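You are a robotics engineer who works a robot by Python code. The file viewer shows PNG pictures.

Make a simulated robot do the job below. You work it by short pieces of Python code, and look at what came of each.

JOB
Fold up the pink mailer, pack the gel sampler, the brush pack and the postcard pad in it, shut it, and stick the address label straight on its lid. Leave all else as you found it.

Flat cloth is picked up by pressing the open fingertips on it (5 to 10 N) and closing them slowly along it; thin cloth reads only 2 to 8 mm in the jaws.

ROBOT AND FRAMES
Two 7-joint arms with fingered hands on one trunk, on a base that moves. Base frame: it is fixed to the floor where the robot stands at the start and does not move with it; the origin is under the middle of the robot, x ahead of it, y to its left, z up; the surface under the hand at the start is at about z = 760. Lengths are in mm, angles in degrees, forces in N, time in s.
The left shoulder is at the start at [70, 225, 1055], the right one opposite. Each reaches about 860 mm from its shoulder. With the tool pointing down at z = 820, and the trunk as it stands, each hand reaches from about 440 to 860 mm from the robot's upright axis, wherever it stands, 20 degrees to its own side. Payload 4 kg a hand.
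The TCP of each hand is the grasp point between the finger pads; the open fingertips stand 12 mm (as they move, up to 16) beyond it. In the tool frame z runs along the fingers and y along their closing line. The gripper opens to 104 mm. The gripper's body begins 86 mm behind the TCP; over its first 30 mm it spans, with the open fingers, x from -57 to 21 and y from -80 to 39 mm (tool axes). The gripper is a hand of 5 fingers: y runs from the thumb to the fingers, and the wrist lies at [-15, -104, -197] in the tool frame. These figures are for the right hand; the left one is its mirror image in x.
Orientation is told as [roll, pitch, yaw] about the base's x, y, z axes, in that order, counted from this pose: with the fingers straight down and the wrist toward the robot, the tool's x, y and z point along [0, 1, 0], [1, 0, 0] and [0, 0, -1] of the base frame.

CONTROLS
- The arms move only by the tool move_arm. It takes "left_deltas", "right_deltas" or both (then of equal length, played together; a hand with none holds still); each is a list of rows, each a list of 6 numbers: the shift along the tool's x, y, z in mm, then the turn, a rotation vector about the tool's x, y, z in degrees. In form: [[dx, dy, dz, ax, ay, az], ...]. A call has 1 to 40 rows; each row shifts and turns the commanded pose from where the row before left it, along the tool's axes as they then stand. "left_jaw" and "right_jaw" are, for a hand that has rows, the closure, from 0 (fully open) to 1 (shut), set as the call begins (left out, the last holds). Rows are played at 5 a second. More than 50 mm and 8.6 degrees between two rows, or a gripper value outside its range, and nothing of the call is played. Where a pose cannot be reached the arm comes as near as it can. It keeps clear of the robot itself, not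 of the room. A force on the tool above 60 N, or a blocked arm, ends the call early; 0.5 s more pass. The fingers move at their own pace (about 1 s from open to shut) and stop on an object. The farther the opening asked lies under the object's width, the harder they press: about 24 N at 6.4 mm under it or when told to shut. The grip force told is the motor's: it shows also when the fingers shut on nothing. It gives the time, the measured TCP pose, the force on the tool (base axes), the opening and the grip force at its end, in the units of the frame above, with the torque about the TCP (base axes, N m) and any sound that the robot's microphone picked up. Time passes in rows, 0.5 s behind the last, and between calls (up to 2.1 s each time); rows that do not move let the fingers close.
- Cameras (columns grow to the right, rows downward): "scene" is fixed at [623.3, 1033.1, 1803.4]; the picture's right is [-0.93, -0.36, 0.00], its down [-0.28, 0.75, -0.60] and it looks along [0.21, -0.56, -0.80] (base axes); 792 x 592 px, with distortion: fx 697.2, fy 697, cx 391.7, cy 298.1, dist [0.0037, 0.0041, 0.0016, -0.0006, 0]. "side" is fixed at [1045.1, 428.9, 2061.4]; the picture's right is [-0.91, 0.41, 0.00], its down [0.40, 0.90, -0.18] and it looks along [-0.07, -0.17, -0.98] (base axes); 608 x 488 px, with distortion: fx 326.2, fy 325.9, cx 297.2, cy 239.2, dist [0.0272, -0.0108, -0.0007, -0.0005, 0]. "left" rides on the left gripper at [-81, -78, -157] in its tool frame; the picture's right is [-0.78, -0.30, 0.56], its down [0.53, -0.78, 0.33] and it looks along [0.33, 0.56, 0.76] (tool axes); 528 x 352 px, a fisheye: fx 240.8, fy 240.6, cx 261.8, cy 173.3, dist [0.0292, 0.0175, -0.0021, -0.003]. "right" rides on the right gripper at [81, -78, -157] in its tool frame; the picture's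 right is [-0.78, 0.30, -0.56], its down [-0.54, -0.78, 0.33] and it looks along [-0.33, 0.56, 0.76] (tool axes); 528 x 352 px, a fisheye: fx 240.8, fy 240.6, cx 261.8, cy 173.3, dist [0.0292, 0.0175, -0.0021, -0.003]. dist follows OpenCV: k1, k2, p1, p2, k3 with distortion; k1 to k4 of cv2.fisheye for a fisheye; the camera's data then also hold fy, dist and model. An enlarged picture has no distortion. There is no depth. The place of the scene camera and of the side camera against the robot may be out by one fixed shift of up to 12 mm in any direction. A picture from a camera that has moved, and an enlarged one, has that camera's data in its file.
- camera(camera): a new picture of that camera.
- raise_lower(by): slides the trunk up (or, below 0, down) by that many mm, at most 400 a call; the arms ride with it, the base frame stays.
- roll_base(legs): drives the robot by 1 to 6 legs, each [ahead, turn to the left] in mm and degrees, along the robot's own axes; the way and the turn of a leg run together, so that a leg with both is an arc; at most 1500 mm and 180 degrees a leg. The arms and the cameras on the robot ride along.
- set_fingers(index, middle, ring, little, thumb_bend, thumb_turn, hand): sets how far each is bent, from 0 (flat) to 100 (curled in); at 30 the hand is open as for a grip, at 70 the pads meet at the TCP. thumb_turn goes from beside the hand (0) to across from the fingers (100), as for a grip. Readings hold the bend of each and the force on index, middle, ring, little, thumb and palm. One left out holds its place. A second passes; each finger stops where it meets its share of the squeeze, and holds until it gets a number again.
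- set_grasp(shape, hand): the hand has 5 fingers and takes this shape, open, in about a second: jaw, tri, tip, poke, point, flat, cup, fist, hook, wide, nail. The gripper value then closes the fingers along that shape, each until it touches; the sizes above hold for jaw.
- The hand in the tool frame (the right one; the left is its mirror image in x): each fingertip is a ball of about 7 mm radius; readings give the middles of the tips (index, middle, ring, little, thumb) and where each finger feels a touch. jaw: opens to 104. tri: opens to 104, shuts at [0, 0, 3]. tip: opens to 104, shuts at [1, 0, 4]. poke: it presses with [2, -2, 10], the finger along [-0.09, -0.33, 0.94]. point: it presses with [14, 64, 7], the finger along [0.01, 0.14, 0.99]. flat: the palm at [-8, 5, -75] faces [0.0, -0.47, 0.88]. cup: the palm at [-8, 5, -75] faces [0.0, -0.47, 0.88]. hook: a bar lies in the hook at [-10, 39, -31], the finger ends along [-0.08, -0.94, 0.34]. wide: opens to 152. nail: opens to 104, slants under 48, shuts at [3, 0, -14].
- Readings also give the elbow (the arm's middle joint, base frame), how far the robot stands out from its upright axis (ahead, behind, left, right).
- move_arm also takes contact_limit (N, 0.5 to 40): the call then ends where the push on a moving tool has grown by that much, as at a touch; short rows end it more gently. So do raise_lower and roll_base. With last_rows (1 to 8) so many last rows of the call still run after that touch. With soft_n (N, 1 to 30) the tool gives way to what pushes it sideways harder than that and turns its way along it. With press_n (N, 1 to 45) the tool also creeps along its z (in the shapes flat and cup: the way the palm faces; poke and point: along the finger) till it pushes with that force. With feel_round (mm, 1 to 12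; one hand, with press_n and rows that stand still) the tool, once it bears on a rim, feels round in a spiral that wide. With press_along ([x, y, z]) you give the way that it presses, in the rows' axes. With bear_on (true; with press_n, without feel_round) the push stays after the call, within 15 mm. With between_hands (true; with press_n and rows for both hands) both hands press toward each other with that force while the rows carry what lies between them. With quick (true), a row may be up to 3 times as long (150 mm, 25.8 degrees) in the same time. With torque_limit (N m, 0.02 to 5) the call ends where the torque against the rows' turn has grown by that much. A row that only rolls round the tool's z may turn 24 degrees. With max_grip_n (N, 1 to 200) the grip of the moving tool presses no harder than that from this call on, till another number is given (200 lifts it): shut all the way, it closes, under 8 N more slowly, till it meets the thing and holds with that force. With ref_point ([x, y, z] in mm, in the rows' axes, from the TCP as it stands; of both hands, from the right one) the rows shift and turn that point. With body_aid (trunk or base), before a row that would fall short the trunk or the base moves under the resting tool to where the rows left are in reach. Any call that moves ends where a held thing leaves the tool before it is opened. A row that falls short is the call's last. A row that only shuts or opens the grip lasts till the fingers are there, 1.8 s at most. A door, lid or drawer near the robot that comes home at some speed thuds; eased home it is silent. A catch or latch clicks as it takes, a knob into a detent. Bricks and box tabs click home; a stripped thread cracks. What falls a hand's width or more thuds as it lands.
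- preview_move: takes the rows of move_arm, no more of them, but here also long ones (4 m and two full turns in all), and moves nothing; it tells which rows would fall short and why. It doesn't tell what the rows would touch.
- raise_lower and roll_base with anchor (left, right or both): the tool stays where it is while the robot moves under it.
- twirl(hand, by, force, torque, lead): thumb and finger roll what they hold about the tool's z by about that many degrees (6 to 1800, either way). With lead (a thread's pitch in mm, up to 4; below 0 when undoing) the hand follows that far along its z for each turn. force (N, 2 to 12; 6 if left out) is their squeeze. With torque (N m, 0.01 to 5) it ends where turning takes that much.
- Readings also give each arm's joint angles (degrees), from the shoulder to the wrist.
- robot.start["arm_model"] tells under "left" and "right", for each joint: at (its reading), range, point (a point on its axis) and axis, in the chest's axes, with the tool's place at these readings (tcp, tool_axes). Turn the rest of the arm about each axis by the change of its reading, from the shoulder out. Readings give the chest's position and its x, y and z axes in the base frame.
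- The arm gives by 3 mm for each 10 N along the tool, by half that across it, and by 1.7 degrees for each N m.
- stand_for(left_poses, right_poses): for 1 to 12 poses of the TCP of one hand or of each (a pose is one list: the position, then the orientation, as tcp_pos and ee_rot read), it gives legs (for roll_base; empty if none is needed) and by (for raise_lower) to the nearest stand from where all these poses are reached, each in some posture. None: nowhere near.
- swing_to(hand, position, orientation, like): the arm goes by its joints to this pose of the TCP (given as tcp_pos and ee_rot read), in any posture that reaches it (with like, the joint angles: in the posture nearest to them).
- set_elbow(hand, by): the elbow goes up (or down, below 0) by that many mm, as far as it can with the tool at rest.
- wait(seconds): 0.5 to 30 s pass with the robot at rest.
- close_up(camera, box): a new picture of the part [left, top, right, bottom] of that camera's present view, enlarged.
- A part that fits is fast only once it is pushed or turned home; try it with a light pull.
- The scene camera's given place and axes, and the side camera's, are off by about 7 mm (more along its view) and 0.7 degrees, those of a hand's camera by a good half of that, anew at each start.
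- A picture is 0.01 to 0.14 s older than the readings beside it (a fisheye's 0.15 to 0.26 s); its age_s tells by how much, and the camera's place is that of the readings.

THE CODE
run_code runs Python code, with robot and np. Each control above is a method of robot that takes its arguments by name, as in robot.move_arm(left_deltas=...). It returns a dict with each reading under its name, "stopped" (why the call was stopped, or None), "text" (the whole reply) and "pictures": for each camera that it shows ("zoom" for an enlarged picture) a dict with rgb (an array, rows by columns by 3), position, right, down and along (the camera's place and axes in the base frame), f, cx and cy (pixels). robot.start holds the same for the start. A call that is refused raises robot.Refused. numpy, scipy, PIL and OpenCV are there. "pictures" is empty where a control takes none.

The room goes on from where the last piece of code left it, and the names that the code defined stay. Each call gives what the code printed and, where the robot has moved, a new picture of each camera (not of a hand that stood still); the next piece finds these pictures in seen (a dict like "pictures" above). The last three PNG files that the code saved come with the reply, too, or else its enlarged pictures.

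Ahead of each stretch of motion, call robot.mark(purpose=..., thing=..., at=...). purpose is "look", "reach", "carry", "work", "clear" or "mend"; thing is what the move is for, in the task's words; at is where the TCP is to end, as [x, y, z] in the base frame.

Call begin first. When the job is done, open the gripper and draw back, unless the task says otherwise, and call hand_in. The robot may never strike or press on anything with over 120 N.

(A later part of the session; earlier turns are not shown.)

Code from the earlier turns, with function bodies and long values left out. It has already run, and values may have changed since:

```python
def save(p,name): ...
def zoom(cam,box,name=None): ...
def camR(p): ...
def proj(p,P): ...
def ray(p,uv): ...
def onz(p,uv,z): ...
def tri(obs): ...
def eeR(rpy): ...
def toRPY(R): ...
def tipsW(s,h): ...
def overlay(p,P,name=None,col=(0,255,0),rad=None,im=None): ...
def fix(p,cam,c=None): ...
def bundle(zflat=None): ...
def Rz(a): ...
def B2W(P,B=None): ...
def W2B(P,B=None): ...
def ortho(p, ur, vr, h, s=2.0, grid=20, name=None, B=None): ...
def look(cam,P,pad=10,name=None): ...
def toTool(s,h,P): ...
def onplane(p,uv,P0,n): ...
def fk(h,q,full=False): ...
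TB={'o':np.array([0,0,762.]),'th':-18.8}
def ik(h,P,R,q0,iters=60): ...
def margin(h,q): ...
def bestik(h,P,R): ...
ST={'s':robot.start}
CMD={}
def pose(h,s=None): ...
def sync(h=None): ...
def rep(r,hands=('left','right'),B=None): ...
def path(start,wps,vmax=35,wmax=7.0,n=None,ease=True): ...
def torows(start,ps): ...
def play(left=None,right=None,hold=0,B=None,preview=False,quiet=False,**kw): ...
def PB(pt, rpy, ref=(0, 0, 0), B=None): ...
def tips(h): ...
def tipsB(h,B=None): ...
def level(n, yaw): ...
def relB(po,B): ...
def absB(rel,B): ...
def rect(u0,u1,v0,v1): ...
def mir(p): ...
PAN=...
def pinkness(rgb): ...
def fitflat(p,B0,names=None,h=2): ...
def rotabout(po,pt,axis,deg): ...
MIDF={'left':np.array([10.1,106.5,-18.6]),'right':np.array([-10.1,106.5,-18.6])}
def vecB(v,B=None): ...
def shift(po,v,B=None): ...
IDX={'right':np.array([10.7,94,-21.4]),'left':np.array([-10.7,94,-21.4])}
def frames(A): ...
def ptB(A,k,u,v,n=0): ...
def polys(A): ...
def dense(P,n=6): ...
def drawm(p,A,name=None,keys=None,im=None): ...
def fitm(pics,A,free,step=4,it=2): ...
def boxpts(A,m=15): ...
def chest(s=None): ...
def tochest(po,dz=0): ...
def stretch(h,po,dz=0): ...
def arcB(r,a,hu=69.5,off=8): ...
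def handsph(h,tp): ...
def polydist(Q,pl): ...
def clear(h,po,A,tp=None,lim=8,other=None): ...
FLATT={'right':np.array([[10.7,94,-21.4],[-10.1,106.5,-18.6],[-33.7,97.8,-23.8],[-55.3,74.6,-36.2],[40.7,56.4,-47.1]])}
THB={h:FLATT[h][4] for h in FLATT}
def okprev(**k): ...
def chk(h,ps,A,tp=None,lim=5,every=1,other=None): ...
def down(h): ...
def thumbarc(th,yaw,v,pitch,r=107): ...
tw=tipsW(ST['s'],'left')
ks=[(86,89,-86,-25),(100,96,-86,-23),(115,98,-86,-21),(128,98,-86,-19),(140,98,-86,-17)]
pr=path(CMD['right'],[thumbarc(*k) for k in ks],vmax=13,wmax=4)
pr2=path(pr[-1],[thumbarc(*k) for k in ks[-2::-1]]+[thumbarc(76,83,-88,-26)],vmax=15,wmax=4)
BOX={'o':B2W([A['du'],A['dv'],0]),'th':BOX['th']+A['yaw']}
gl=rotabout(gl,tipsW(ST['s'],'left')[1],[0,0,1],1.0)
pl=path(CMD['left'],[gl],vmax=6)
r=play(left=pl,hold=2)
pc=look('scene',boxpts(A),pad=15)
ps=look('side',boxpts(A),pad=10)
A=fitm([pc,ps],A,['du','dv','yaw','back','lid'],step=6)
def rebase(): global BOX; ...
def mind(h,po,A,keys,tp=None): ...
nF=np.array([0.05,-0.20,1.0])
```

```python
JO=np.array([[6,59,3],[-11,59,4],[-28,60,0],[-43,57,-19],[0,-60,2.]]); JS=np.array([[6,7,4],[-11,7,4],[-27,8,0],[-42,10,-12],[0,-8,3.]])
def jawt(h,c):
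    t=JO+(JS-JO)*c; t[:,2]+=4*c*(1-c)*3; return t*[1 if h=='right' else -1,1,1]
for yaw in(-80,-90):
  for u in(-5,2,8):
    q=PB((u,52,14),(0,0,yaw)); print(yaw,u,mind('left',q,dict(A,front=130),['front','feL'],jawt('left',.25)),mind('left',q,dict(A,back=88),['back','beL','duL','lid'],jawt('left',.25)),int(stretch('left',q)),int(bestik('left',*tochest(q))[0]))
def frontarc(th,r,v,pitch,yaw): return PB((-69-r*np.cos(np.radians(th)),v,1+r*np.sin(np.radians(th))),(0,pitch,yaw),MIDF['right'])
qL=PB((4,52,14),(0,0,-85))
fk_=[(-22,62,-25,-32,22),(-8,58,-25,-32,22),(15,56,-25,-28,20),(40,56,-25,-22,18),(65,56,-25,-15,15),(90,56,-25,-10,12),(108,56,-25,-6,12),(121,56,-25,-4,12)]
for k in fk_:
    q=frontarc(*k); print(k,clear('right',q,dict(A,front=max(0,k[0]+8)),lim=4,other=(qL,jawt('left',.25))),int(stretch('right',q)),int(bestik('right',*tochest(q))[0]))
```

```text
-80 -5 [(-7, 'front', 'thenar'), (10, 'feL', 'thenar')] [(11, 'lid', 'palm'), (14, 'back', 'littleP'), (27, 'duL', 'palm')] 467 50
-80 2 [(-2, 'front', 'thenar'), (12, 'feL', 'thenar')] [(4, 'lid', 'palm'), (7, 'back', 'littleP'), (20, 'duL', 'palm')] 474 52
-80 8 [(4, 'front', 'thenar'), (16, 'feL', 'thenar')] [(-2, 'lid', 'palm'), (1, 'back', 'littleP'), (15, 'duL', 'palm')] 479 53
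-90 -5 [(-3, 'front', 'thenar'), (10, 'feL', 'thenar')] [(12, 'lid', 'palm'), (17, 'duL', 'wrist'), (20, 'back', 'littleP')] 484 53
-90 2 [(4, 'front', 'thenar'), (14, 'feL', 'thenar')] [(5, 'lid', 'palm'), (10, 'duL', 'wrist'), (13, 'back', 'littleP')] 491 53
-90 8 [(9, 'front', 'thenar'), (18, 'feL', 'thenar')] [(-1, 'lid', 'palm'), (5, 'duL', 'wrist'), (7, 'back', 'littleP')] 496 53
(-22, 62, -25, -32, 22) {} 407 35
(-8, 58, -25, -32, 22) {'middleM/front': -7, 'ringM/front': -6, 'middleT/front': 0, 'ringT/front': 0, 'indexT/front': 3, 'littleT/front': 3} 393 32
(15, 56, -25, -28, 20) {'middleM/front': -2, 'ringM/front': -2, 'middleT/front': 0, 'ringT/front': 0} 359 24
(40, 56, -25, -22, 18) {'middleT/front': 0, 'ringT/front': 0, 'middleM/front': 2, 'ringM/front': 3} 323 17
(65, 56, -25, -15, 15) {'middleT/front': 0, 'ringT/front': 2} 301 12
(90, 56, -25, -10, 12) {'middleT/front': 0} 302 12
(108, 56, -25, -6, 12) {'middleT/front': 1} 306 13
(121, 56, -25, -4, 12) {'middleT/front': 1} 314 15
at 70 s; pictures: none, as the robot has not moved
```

```python
sync('right')
pr=path(CMD['right'],[PB((128,-190,102),(0,-24,75),THB['right']),PB((60,-285,75),(0,-20,50),THB['right']),PB((-70,-250,45),(0,-22,30),THB['right'])],vmax=38,wmax=7)
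chk('right',pr[2:],A,lim=6,other=(pose('left'),None)); okprev(right=pr)
robot.mark(purpose='clear',thing='pink mailer',at=pr[-1][0].tolist())
play(right=pr)
robot.mark(purpose='reach',thing='pink mailer',at=PB((2,52,14),(0,0,-90))[0].tolist())
r=robot.raise_lower(by=95); ST['s']=r
r=robot.set_grasp(shape='jaw',hand='left'); rep(r); sync(); print(r['chest position'])
pc=look('scene',boxpts(A),pad=15); ps=look('side',boxpts(A),pad=10)
A=fitm([pc,ps],A,['du','dv','yaw','back','lid','front'],step=3); rebase()
drawm(pc,A,'a.png');
```

```text
t 73.1 stopped: None
  right tcpB [ -78.9 -304.8  -22.1] rpyB [ -0.3 -22.4  30.3] F_B [-0.8 -0.4  0.5] w 96.0 g 0.1 ff [0.1, 0.0, 0.0, 0.0, 0.1, 0.1]
   err right [ 0.7 -2.2 -2.3] 0.5
   >> right joints allow a turn about the tool's z of: [50.0, -260.0]
t 75.7 stopped: None
  left tcpB [-78.7  -6.1  36.6] rpyB [ -3.1 -19.5 -12.4] F_B [-0.4  0.   0.9] w 95.9 g 0.0 ff [0.0, 0.0, 0.1, 0.1, 0.0, 0.0]
  right tcpB [ -79.2 -304.7   72. ] rpyB [  0.  -22.1  30.4] F_B [ 0.6 -0.4 -0.5] w 96.0 g 0.1 ff [0.1, 0.0, 0.0, 0.0, 0.0, 0.0]
[100.8, -16.5, 1251.0]
{'pitch': 0.0, 'dh': 0.0, 'du': -1.7, 'front': 2.9, 'dv': 1.7, 'yaw': 0.0, 'back': 63.0, 'lid': 1.5, 'outL': 0.1, 'outR': 0.1, 'duR': 2.9}
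BOX TB [597.   48.9   0. ] -2.17
at 76 s; pictures: scene, right, left, side, a.png
```

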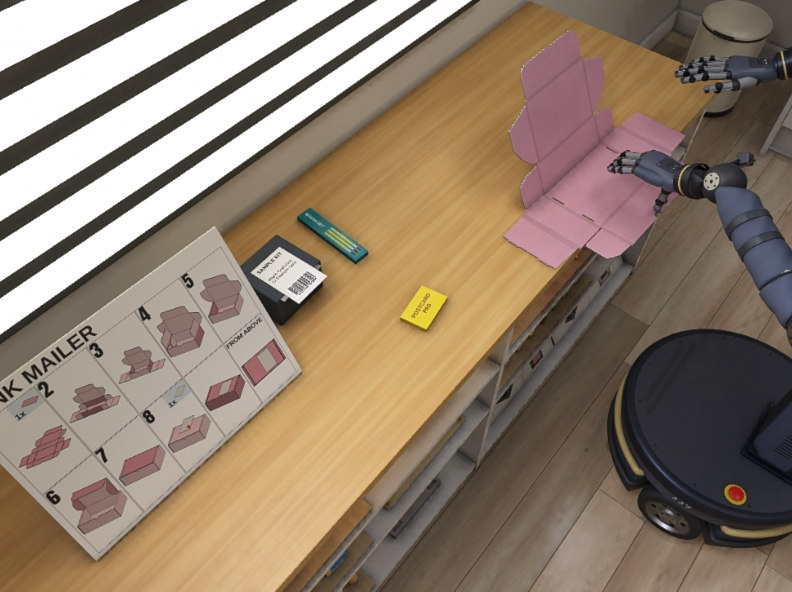

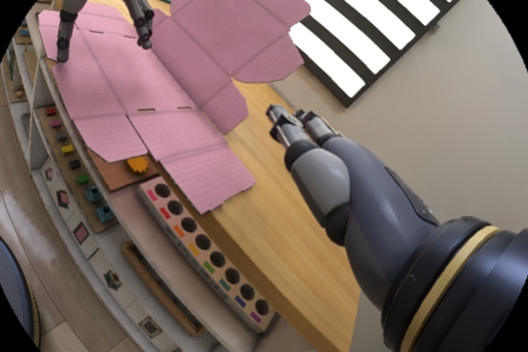

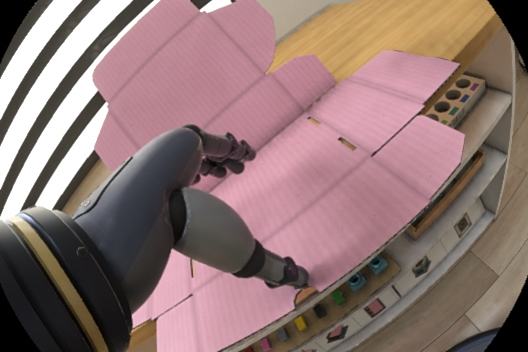

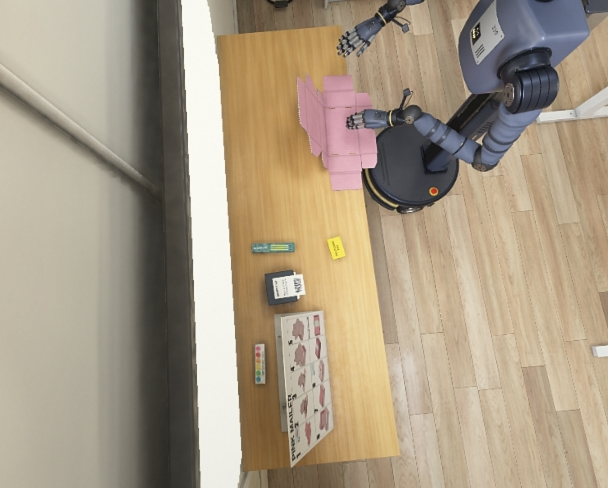

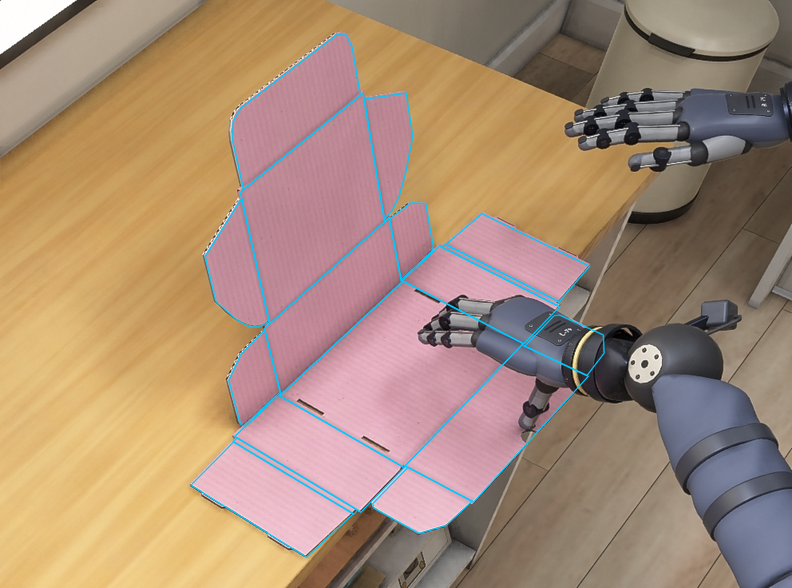

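```python
gL=PB((2,52,20),(0,0,-90))
pl=path(CMD['left'],[PB((-25,30,48),(0,-5,-55)),gL],vmax=25,wmax=7)
pr=path(CMD['right'],[PB((-150,-130,90),(0,-25,27),MIDF['right']),PB((-185,-70,20),(0,-30,24),MIDF['right']),PB((-175,-42,-22),(0,-32,22),MIDF['right']),frontarc(-26,62,-25,-32,22)],vmax=30,wmax=6)
pr=[CMD['right']]*4+pr
n=max(len(pl),len(pr))
for i in range(0,n,2):
    a=pl[min(i,len(pl)-1)];b=pr[min(i,len(pr)-1)]
    c1=clear('left',a,A,jawt('left',.25),lim=5);c2=clear('right',b,A,lim=6,other=(a,jawt('left',.25)))
    if c1 or c2: print(i,c1,c2)
okprev(left=pl,right=pr)
r=play(left=pl,right=pr,left_jaw=0.25); print(tips('left'),tipsB('left'),tipsB('right'))
sync()
r=play(left=[CMD['left']]*12,press_n=16,bear_on=True); print(tipsB('left'))
```

```text
14 {'middleT/base': 5} {}
16 {'middleT/base': 5} {}
18 {'middleT/base': 5} {}
20 {'middleT/base': 5} {}
t 81.1 stopped: None
  left tcpB [ 1.9 52.7 19.5] rpyB [ -0.1  -0.1 -90.1] F_B [-0.4 -0.4  0.1] w 76.4 g 0.1 ff [0.0, 0.0, 0.0, 0.1, 0.1, 0.0]
  right tcpB [-201.5  -45.3  -97.3] rpyB [ -0.  -31.8  21.5] F_B [ 0.1  0.4 -0.1] w 96.0 g 0.0 ff [0.0, 0.0, 0.0, 0.0, 0.1, 0.0]
   err left [-0.1  0.7 -0.5] 0.2
   err right [1.6 0.5 1.1] 0.6
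   >> left joints allow a turn about the tool's z of: [120.0, -160.0]
   >> right joints allow a turn about the tool's z of: [10.0, -240.0]
[[ -6.4  46.    3.8]
 [ 10.7  45.7   3.5]
 [ 27.1  46.9  -0.1]
 [ 43.2  47.3 -13.5]
 [ -0.2 -46.7   3.1]] [[-4.6  6.7 15.8]
 [12.5  7.  16.1]
 [28.9  5.8 19.6]
 [45.1  5.4 33. ]
 [ 1.8 99.4 16.3]] [[-142.9   -8.   -25.9]
 [-123.3  -25.9  -25.3]
 [-123.5  -50.8  -25.5]
 [-140.1  -80.5  -27.2]
 [-194.2    1.3  -27.1]]
t 84.0 stopped: None
  left tcpB [ 3.2 51.6 14.6] rpyB [  0.4  -0.5 -90.1] F_B [-2.2  3.1 17.1] w 79.1 g 0.1 ff [0.1, 10.0, 0.0, 0.0, 7.1, 0.0]
   left_mean force [-1.68, 2.21, 14.01]
   right_mean force [0.0, -0.11, 0.16]
   err left [ 1.3 -1.1 -4.9] 0.6
   >> left joints allow a turn about the tool's z of: [120.0, -150.0]
[[-3.2  5.6 11.2]
 [13.9  5.9 11.6]
 [30.2  4.7 15.3]
 [46.2  4.3 28.8]
 [ 3.2 98.3 11.1]]
at 84 s; pictures: scene, right, left, side
```

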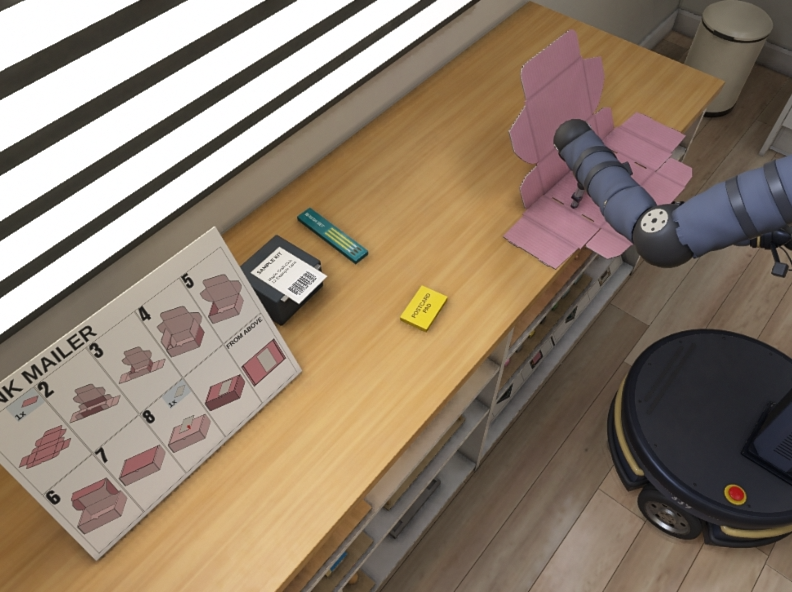

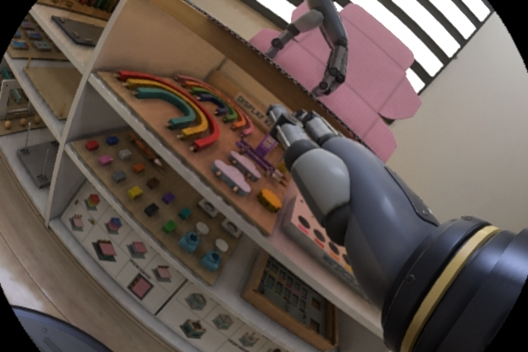

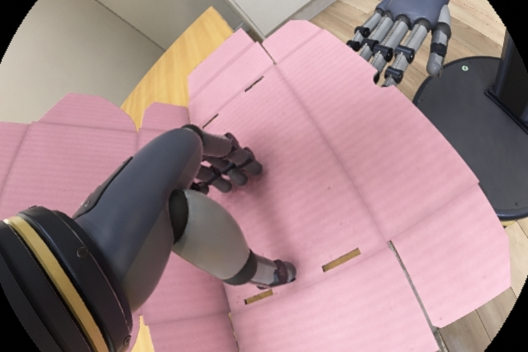

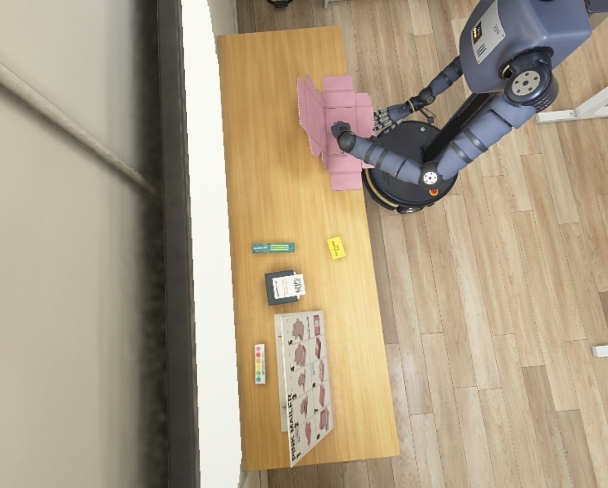

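```python
fk_=[(-8,57,-25,-32,22),(15,55,-25,-28,20),(40,55,-25,-22,18),(65,55,-25,-15,15),(90,55,-25,-10,12),(106,55,-25,-6,12),(118,55,-25,-4,12)]
pr=path(CMD['right'],[frontarc(*k) for k in fk_],vmax=9,wmax=3); okprev(right=pr); print(len(pr))
robot.mark(purpose='work',thing='pink mailer',at=pr[-1][0].tolist())
r=play(right=pr,hold=2); rep(r,('left',)); print(r['right_touch'],tipsB('right')[1])
for i in range(2):
    r=robot.wait(seconds=2); ST['s']=r; print(r['time'],np.array(r['right_mean force'])@Rz(BOX['th']),r['right_finger forces'])
A.update(front=126)
pl_=fix(robot.camera(camera='left')['pictures']['left'],'left'); pr_=fix(robot.camera(camera='right')['pictures']['right'],'right')
pc=look('scene',boxpts(A),pad=15); ps=look('side',boxpts(A),pad=10)
A=fitm([pc,ps,pl_],A,['du','dv','yaw','front','back'],step=3)
drawm(pc,A,'a.png');drawm(ps,A,'b.png');drawm(pl_,A,'c.png');
```

```text
20
t 90.3 stopped: None
  right tcpB [-152.   -35.3   26.2] rpyB [ 0.3 -4.5 12.4] F_B [-2.3  0.8  0.3] w 96.0 g 0.1 ff [0.0, 3.7, 0.1, 0.0, 0.1, 0.0]
   left_mean force [0.81, -0.94, 15.62]
   right_mean force [-2.98, 1.34, 0.16]
   err right [-4.1  1.6  2.6] 0.7
   >> right joints allow a turn about the tool's z of: [40.0, -10.0]
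t 90.3 stopped: None
  left tcpB [ 3.3 50.6 14.1] rpyB [  0.5   0.1 -89.8] F_B [ 1.6 -2.  15.8] w 75.5 g 0.9 ff [4.1, 3.5, 0.0, 0.1, 8.3, 0.0]
   left_mean force [0.81, -0.94, 15.62]
   right_mean force [-2.98, 1.34, 0.16]
[None, [-13.7, 115.9, -19.9], None, None, None] [-47.8 -22.8  55.4]
92.3 [-2.8  1.1  1.1] [0.0, 3.5, 0.0, 0.0, 0.0, 0.0]
94.3 [-1.9  1.2  1.9] [0.0, 2.8, 0.0, 0.1, 0.1, 0.1]
{'pitch': 0.0, 'dh': 0.0, 'du': 1.8, 'front': 126.9, 'dv': -2.2, 'yaw': 1.2, 'back': 62.4, 'lid': 1.5, 'outL': 0.1, 'outR': 0.1, 'duR': 2.9}
at 94 s; pictures: scene, right, left, side, a.png, b.png, c.png
```

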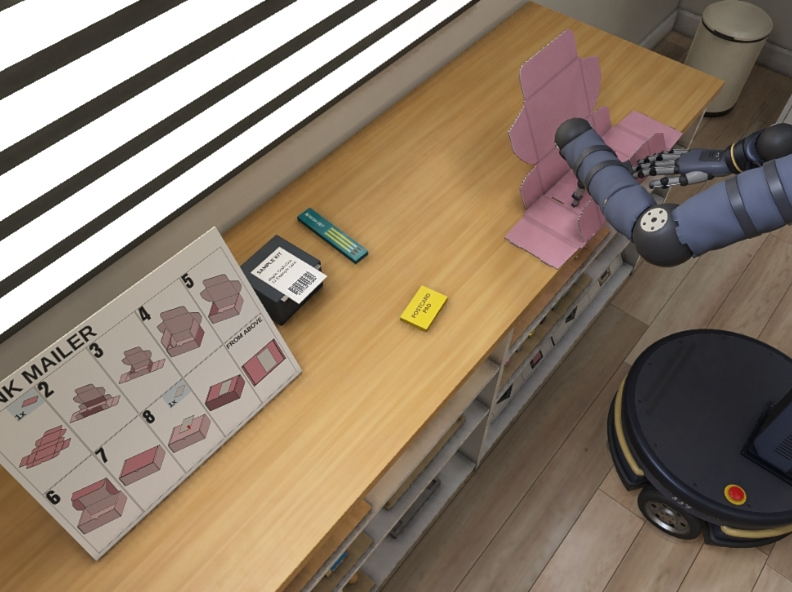

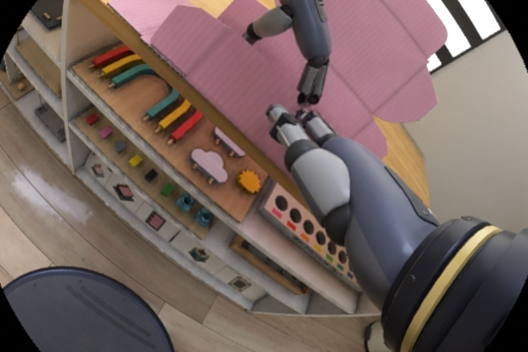

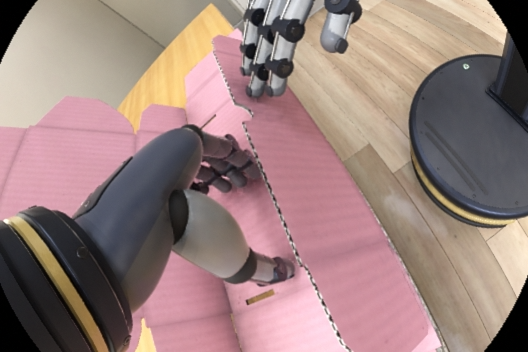

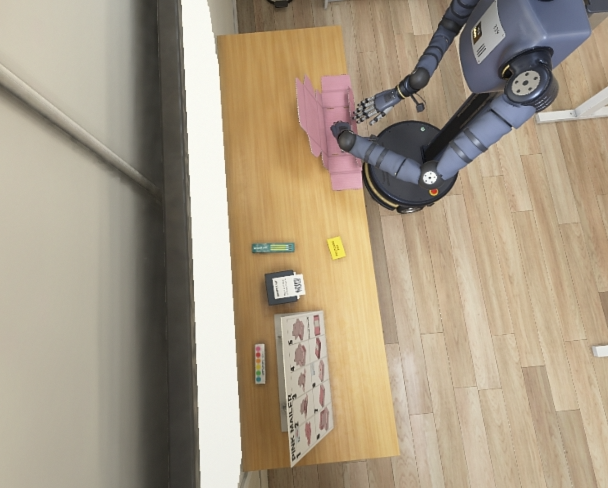

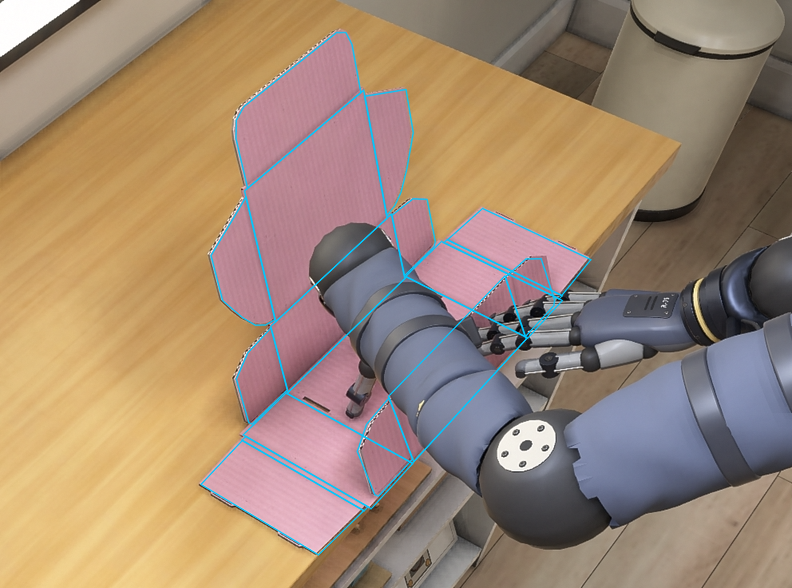

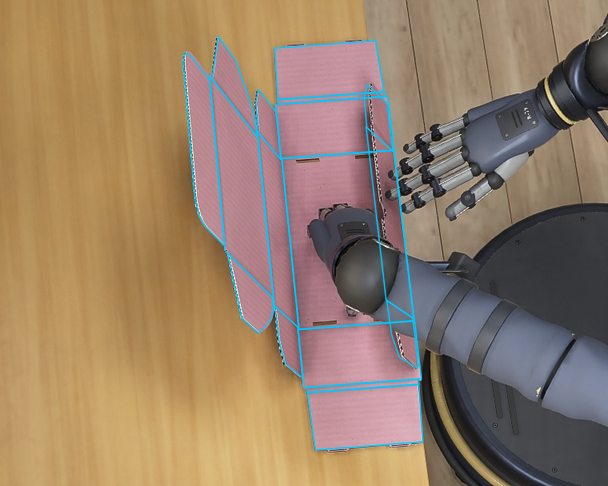

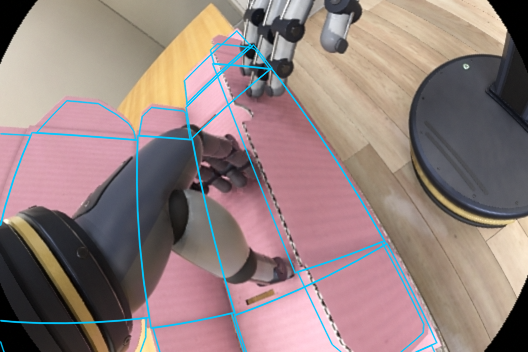

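```python
rebase()
def touch(h,A,k,uv,rpy,ref,gap=0,tp=None,side=-1,only=None):
    # pose with tool point ref over panel point uv, backed off along the normal until the hand just touches that panel
    R,t=frames(A)[k]; n=R[:,2]*side; c=R@np.array([uv[0],uv[1],0.])+t
    C,rr,nm=handsph(h,tips(h) if tp is None else tp)
    if only: m=np.array([any(o in x for o in only) for x in nm]); C=C[m];rr=rr[m]
    rr=rr+np.array([1.5 if x.endswith('T') else 0 for x in (np.array(nm)[m] if only else nm)])
    for d in np.arange(60,0,-0.5):
        q=PB(c+n*d,rpy,ref); X=W2B(q[0]+C@q[1].T)
        if (polydist((X-t)@R,PAN[k])-rr-1).min()<=0: break
    return PB(c+n*(d+gap),rpy,ref)
IM={h:(FLATT[h][0]+FLATT[h][1])/2 for h in FLATT}
def refB(q,ref): return W2B(q[0]+q[1]@ref)
FT=FLATT['right']; oth=(pose('left'),None)
wF=[]
for e,wall,yaw,gap in[(0,68,12,8),(8,80,15,0),(35,82,35,0),(65,77,60,0),(95,71,85,0),(122,66,105,0)]:
    AA=dict(A,front=wall,feR=e); q=touch('right',AA,'feR',(-69-30,-109.5-42),(0,0,yaw),IM['right'],gap,FT); wF.append(q)
    print('F',e,refB(q,IM['right']),clear('right',q,AA,FT,lim=6,other=oth),int(stretch('right',q)),int(bestik('right',*tochest(q))[0]))
wB=[]
for e,wall,yaw,gap in[(0,62,92,8),(8,78,90,0),(35,82,85,0),(65,74,75,0),(95,65,63,0),(122,58,52,0)]:
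    AA=dict(A,back=wall,beR=e,front=70,feR=65); q=touch('right',AA,'beR',(69.5+28,-109.5-44),(0,0,yaw),IDX['right'],gap,FT); wB.append(q)
    print('B',e,refB(q,IDX['right']),clear('right',q,AA,FT,lim=6,other=oth),int(stretch('right',q)),int(bestik('right',*tochest(q))[0]))
```

```text
BOX TB [598.7  46.6   0. ] -1.01
F 0 [-103.  -151.5   19.6] {} 326 17
F 8 [ -84.5 -153.4   28.7] {'middleT/feR': 1} 325 17
F 35 [ -61.9 -152.8   32.3] {'middleT/feR': 1} 350 22
F 65 [ -44.6 -140.4   37.4] {'middleT/feR': 1} 408 35
F 95 [ -38.1 -119.3   43.4] {'middleT/feR': 1} 475 52
F 122 [-42.4 -98.3  45.7] {'middleT/feR': 1} 526 53
B 0 [ 110.9 -153.5   10.7] {'middleT/table': 1, 'indexT/table': 4} 652 -99
B 8 [  82.4 -155.    26.9] {'indexM/beR': 0, 'indexP/beR': 3, 'indexT/beR': 6} 613 38
B 35 [  55.7 -150.7   31.2] {'indexT/beR': 1, 'indexM/beR': 2} 573 52
B 65 [  42.7 -136.7   37.8] {'indexT/beR': 1, 'indexM/beR': 5, 'middleT/beR': 5} 527 63
B 95 [  40.6 -118.6   45.4] {'middleT/beR': 1, 'indexT/beR': 5} 484 54
B 122 [  44.4 -101.9   49.7] {'middleT/beR': 1} 455 47
at 94 s; pictures: none, as the robot has not moved
```

```python
w=[frontarc(98,55,-28,-6,12),frontarc(72,55,-45,-4,12),frontarc(48,60,-90,-2,12),PB((-112,-148,26),(0,0,12),IM['right'])]
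p1=path(CMD['right'],w,vmax=18,wmax=5)
p2=path(p1[-1],wF[1:],vmax=10,wmax=6)
okprev(right=p1+p2); print(len(p1),len(p2))
robot.mark(purpose='work',thing='pink mailer',at=p2[-1][0].tolist())
r=play(right=p1+p2,hold=1); rep(r,('left',)); print(r['right_touch'])
A.update(front=66,feR=120)
pc=look('scene',boxpts(A),pad=15); ps=look('side',boxpts(A),pad=10)
A=fitm([pc,ps],A,['du','dv','yaw','front','back'],step=3,it=1)
ps2=look('side',B2W([[-120,-200,70],[120,-200,70],[120,0,0],[-120,0,0]]),pad=5); drawm(ps2,A,'a.png',keys=['front','feR','base']); drawm(pc,A,'b.png',keys=['front','feR','feL']);
```

```text
Traceback (most recent call last):
  File "code48", line 5, in <module>
    okprev(right=p1+p2); print(len(p1),len(p2))
    ~~~~~~^^^^^^^^^^^^^
  File "code33", line 6, in okprev
    if 'every row is in reach' not in t: raise Exception(t)
                                         ^^^^^^^^^^^^^^^^^^
Exception: right hand would fall short: row 14, 15, 16, 17 (row 14: joint 5 at its end (1 is at the shoulder); short by 6.0 mm and 1.0 degrees; another posture of the arm reaches the last pose; with body_aid the robot looks for a place from which the rows are in reach)
right fingertips at the last pose, as now bent (base frame): [[496.0, -230.0, 811.0], [521.0, -223.0, 804.0], [541.0, -232.0, 810.0], [561.0, -256.0, 822.0], [465.0, -266.0, 833.0]]
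at 94 s; pictures: scene, side
```

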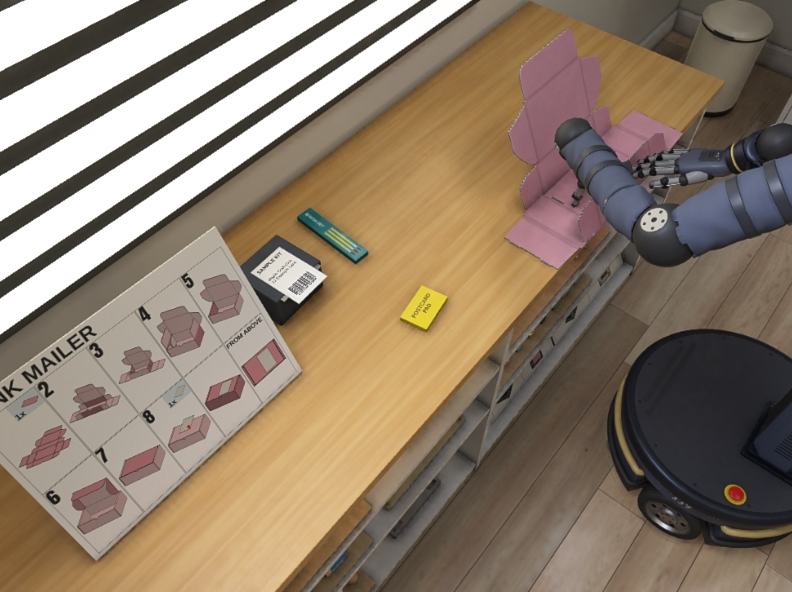

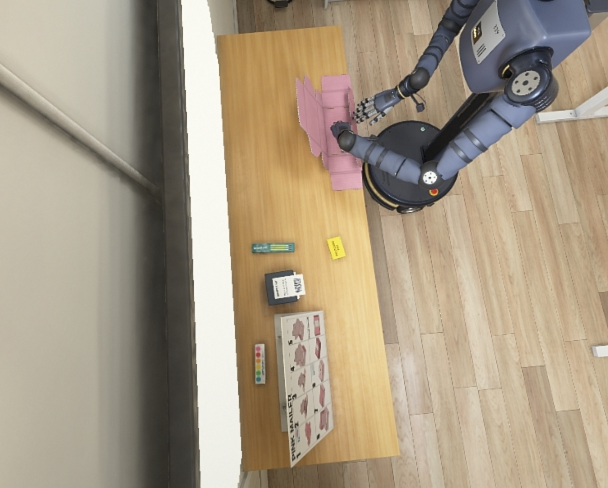

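```python
print(ST['s']['right_joint angles'],W2B(ST['s']['right_elbow'],TB),ST['s']['left_joint angles'])
def simq(h,ps,q0=None,every=2):
    q=np.array(ST['s'][h+'_joint angles'] if q0 is None else q0,float)
    for i,po in enumerate(ps):
        q,ok=ik(h,*tochest(po),q)
        if i%every==0 or i==len(ps)-1: print(i,ok,np.round(q).astype(int).tolist())
    return q
simq('right',p1+p2);
```

```text
[-6.0, 13.0, -52.3, 115.8, 153.9, 71.6, -134.1] [ 149.  -264.6  168.7] [41.8, 28.1, -61.8, 74.4, 83.1, -60.1, -64.9]
0 True [-6, 14, -52, 116, 154, 72, -134]
2 True [-10, 17, -53, 121, 153, 71, -133]
4 True [-13, 21, -52, 125, 153, 71, -133]
6 True [-16, 27, -50, 127, 156, 69, -132]
8 True [-17, 33, -47, 129, 160, 67, -130]
10 True [-18, 37, -45, 128, 164, 63, -129]
12 False [0, 48, -64, 128, 164, 66, -112]
14 False [15, 52, -80, 127, 164, 66, -102]
16 False [71, 42, -143, 125, 164, 65, -62]
18 False [77, 43, -147, 124, 164, 54, -66]
20 False [81, 47, -147, 121, 164, 42, -73]
22 True [84, 49, -147, 117, 163, 29, -79]
24 True [87, 49, -147, 112, 161, 17, -83]
26 True [88, 47, -146, 106, 157, 5, -85]
28 True [87, 46, -142, 99, 154, -7, -88]
30 True [85, 44, -137, 92, 152, -18, -92]
32 True [84, 40, -133, 85, 151, -29, -98]
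34 True [82, 35, -131, 78, 150, -38, -103]
35 True [82, 34, -131, 77, 150, -39, -104]
at 94 s; pictures: none, as the robot has not moved
```

```python
rel=[frontarc(98,55,-28,-6,12),frontarc(72,55,-40,-6,12),frontarc(50,66,-70,-10,15)]
for pt,rpy in[((-135,-170,50),(0,-30,30)),((-135,-170,60),(0,-42,38)),((-130,-200,60),(0,-40,25)),((-130,-200,70),(0,-50,25)),((-130,-230,60),(0,-35,15))]:
    ps_=path(CMD['right'],rel+[PB(pt,rpy,IM['right'])],vmax=20,wmax=5); print(pt,rpy); q=simq('right',ps_,every=100)
    t=robot.preview_move(right_deltas=torows(CMD['right'],ps_))['text']; print('   ',t.split('\n')[0][:200])
```

```text
(-135, -170, 50) (0, -30, 30)
0 True [-6, 14, -52, 116, 154, 71, -134]
12 True [-32, 47, -34, 110, 76, 18, -53]
    every row is in reach
(-135, -170, 60) (0, -42, 38)
0 True [-6, 14, -52, 116, 154, 71, -134]
14 True [-14, 53, -55, 97, 50, 37, -21]
    every row is in reach
(-130, -200, 60) (0, -40, 25)
0 True [-6, 14, -52, 116, 154, 71, -134]
13 True [-26, 49, -44, 101, 64, 37, -36]
    every row is in reach
(-130, -200, 70) (0, -50, 25)
0 True [-6, 14, -52, 116, 154, 71, -134]
14 True [-19, 46, -51, 92, 54, 50, -27]
    every row is in reach
(-130, -230, 60) (0, -35, 15)
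0 True [-6, 14, -52, 116, 154, 71, -134]
14 True [-33, 47, -38, 108, 81, 37, -52]
    every row is in reach
at 94 s; pictures: scene, side
```

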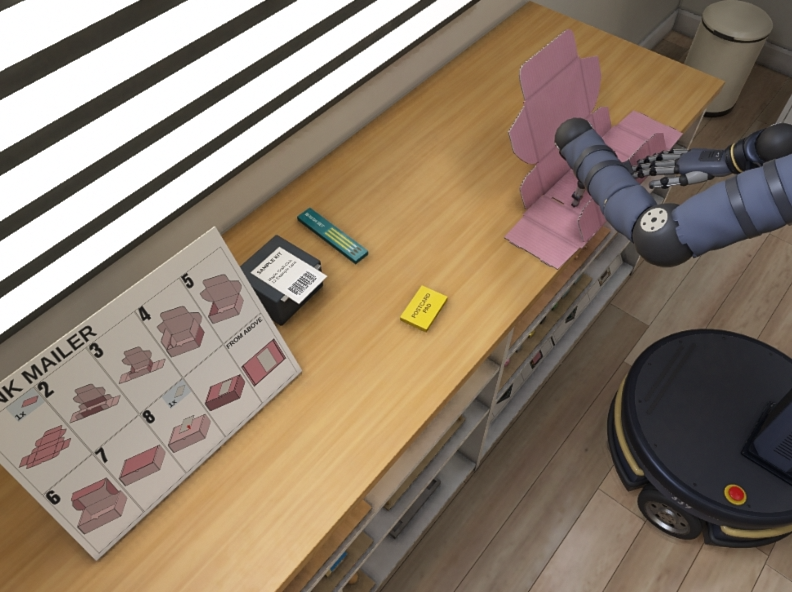

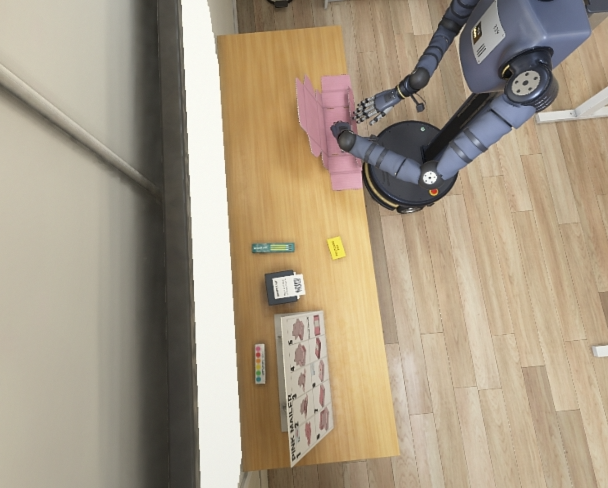

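```python
wF=[]
for e,wall,yaw,pt,gap in[(0,68,26,-28,10),(8,80,30,-28,0),(35,82,46,-26,0),(65,77,66,-20,0),(95,71,86,-11,0),(122,66,104,-4,0)]:
    AA=dict(A,front=wall,feR=e); q=touch('right',AA,'feR',(-69-32,-109.5-42),(0,pt,yaw),IM['right'],gap,FT); wF.append(q)
    print('F',e,refB(q,IM['right']),clear('right',q,AA,FT,lim=6,other=oth))
w=[frontarc(98,55,-28,-8,13),frontarc(72,55,-42,-14,16),frontarc(46,62,-85,-22,21),PB((-118,-148,32),(0,-28,26),IM['right'])]
p1=path(CMD['right'],w,vmax=18,wmax=5); chk('right',p1[5:],dict(A,front=70,feR=0),FT,lim=3)
p2=path(p1[-1],wF[1:],vmax=10,wmax=5.5)
simq('right',p1+p2,every=4)
okprev(right=p1+p2); print(len(p1),len(p2))
robot.mark(purpose='work',thing='pink mailer',at=p2[-1][0].tolist())
r=play(right=p1+p2,hold=1); rep(r,('left',)); print(r.get('right_touch'),r['right_joint angles'])
A.update(front=66,feR=120)
pc=look('scene',boxpts(A),pad=15); ps=look('side',boxpts(A),pad=10)
A=fitm([pc,ps],A,['du','dv','yaw','front','back'],step=3,it=1)
ps2=look('side',B2W([[-120,-200,70],[120,-200,70],[120,0,0],[-120,0,0]]),pad=5); drawm(ps2,A,'a.png',keys=['front','feR','base']); drawm(pc,A,'b.png',keys=['front','feR','feL']);
```

```text
F 0 [-108.3 -151.5   19.6] {}
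F 8 [ -87.3 -153.7   30.3] {'middleT/feR': 1}
F 35 [ -63.8 -153.9   34. ] {'middleT/feR': 1}
F 65 [ -45.5 -141.3   39.3] {'middleT/feR': 1}
F 95 [ -38.7 -119.8   45.3] {'middleT/feR': 1}
F 122 [-43.4 -97.8  47.4] {'middleT/feR': 1}
0 True [-7, 14, -52, 116, 154, 70, -134]
4 True [-17, 27, -53, 118, 138, 50, -120]
8 True [-24, 37, -46, 113, 119, 31, -100]
12 True [-28, 41, -38, 108, 96, 20, -75]
16 True [-23, 42, -37, 106, 97, 14, -73]
20 True [-1, 56, -57, 101, 71, 11, -34]
24 True [48, 59, -107, 94, 39, 17, 12]
28 True [77, 46, -138, 86, 21, 25, 37]
32 True [87, 31, -147, 78, 6, 36, 51]
34 True [87, 28, -147, 75, 1, 39, 54]
13 22
t 102.4 stopped: None
  right tcpB [ -18.4 -193.6   21.4] rpyB [ -0.4  -4.2 103.8] F_B [-0.5 -0.3  1.1] w 96.0 g 0.2 ff [0.0, 0.7, 0.1, 0.0, 0.0, 0.1]
   err right [ 0.9 -0.2  0.9] 0.5
   >> right joints allow a turn about the tool's z of: [220.0, -250.0]
t 102.4 stopped: None
  left tcpB [ 2.7 52.5 14.1] rpyB [  0.5   0.  -91. ] F_B [ 1.   0.4 16.5] w 75.6 g 0.4 ff [3.9, 3.7, 0.0, 0.0, 8.2, 0.0]
[None, [-7.1, 114.8, -19.0], None, None, None] [83.9, 32.7, -137.7, 75.7, -12.7, 38.7, 62.9]
{'pitch': 0.0, 'dh': 0.0, 'du': 1.6, 'front': 64.0, 'dv': 0.8, 'yaw': 0.0, 'back': 62.9, 'lid': 1.5, 'outL': 0.1, 'outR': 0.1, 'duR': 2.9, 'feR': 120.0}
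at 102 s; pictures: scene, right, side, a.png, b.png
```

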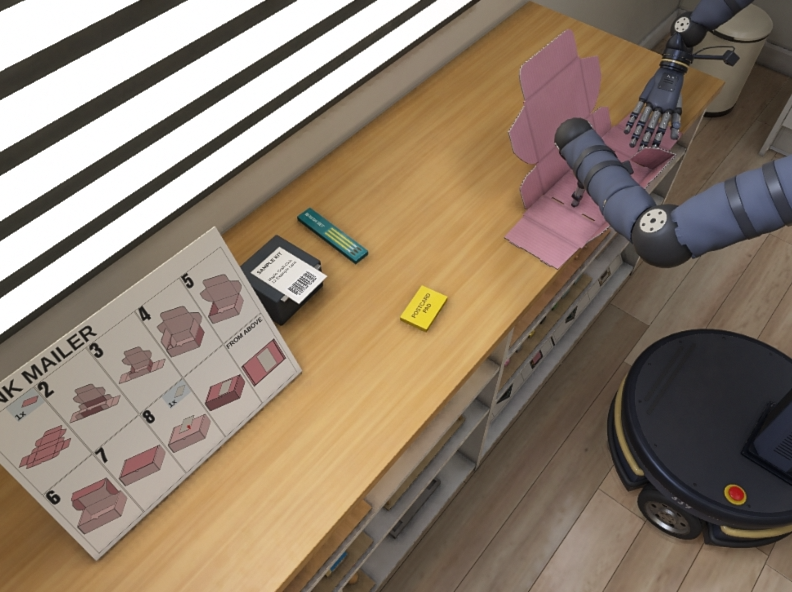

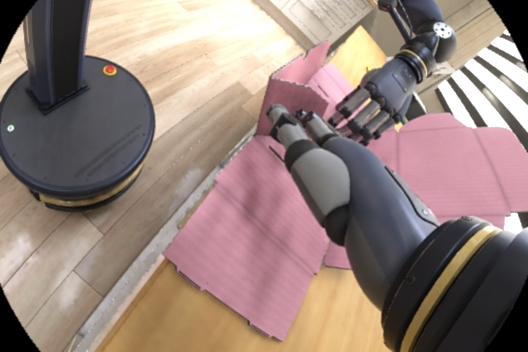

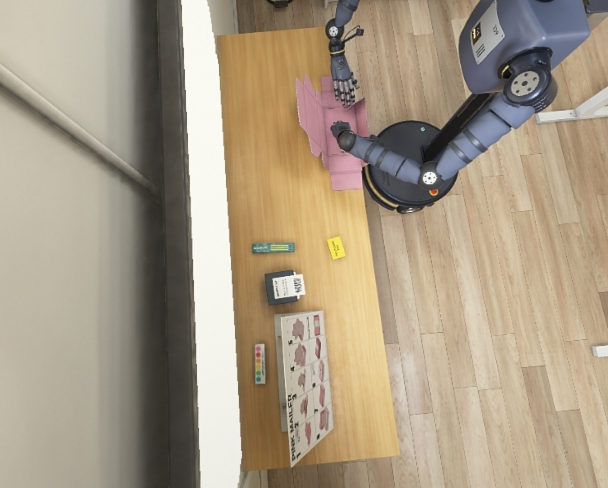

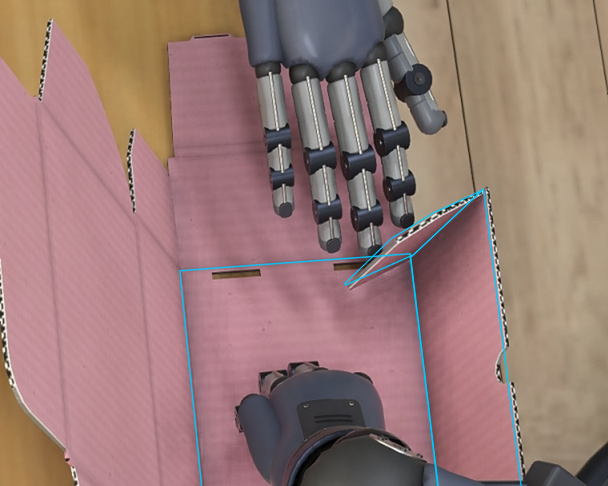

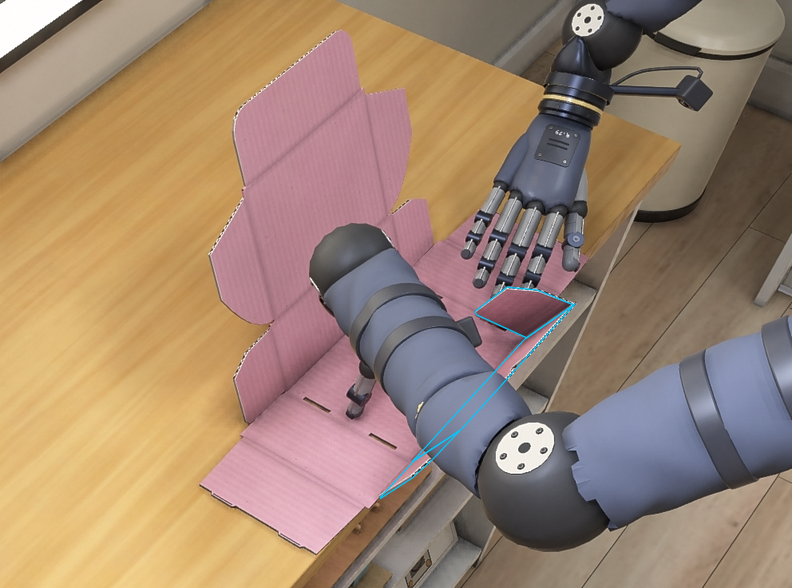

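```python
rebase(); oth=(pose('left'),None)
wB=[]
for e,wall,yaw,gap in[(8,78,86,0),(35,82,82,0),(65,74,74,0),(95,65,63,0),(122,58,52,0)]:
    AA=dict(A,back=wall,beR=e,front=70,feR=65); q=touch('right',AA,'beR',(69.5+28,-109.5-44),(0,0,yaw),IDX['right'],gap,FT); wB.append(q)
w=[PB((-36,-140,47),(0,-3,98),IDX['right']),PB((-5,-192,45),(0,0,90),IDX['right']),PB((85,-205,38),(0,2,82),IDX['right']),PB((116,-185,30),(0,4,78),IDX['right']),PB((116,-156,28),(0,4,78),IDX['right'])]
p1=path(CMD['right'],w,vmax=24,wmax=5); chk('right',p1[3:],dict(A,front=70,feR=65),FT,lim=4); print([int(stretch('right',q)) for q in p1])
p2=path(p1[-1],wB,vmax=11,wmax=5)
okprev(right=p1+p2); print(len(p1),len(p2))
robot.mark(purpose='work',thing='pink mailer',at=p2[-1][0].tolist())
r=play(right=p1+p2,hold=1); rep(r,('left',)); print(r.get('right_touch'),r['right_joint angles'])
A.update(front=69,feR=62,back=58,beR=120)
pc=look('scene',boxpts(A),pad=15); ps=look('side',boxpts(A),pad=10)
A=fitm([pc,ps],A,['du','dv','yaw','front','back'],step=3,it=1)
ps2=look('side',B2W([[-120,-200,70],[120,-200,70],[120,0,0],[-120,0,0]]),pad=5); drawm(ps2,A,'a.png',keys=['front','feR','base','back','beR']); drawm(pc,A,'b.png',keys=['front','feR','feL','back','beR']);
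```

```text
BOX TB [600.4  47.4   0. ] -0.96
[530, 530, 531, 534, 537, 547, 566, 586, 599, 605, 603, 600]
12 16
t 108.7 stopped: None
  right tcpB [  -5.6 -183.    28.8] rpyB [ 0.  -0.3 52.1] F_B [-0.7 -1.9  0.4] w 0.1 g 0.0 ff [0.0, 1.2, 0.1, 0.0, 0.0, 0.0]
   err right [-0.6 -0.5  0.5] 0.3
   >> right joints allow a turn about the tool's z of: [160.0, -310.0]
t 108.7 stopped: None
  left tcpB [ 1.  51.7 14. ] rpyB [  0.5   0.  -91.2] F_B [ 0.1 -0.5 16.5] w 75.6 g 0.8 ff [3.5, 3.9, 0.0, 0.2, 8.8, 0.0]
[None, [-5.1, 114.4, -20.7], None, None, None] [91.0, 33.4, -146.2, 96.9, -16.2, -10.0, 111.0]
{'pitch': 0.0, 'dh': 0.0, 'du': 0.5, 'front': 63.9, 'dv': -0.3, 'yaw': 0.1, 'back': 55.4, 'lid': 1.5, 'outL': 0.1, 'outR': 0.1, 'duR': 2.9, 'feR': 62.0, 'beR': 120.0}
at 109 s; pictures: scene, right, side, a.png, b.png
```

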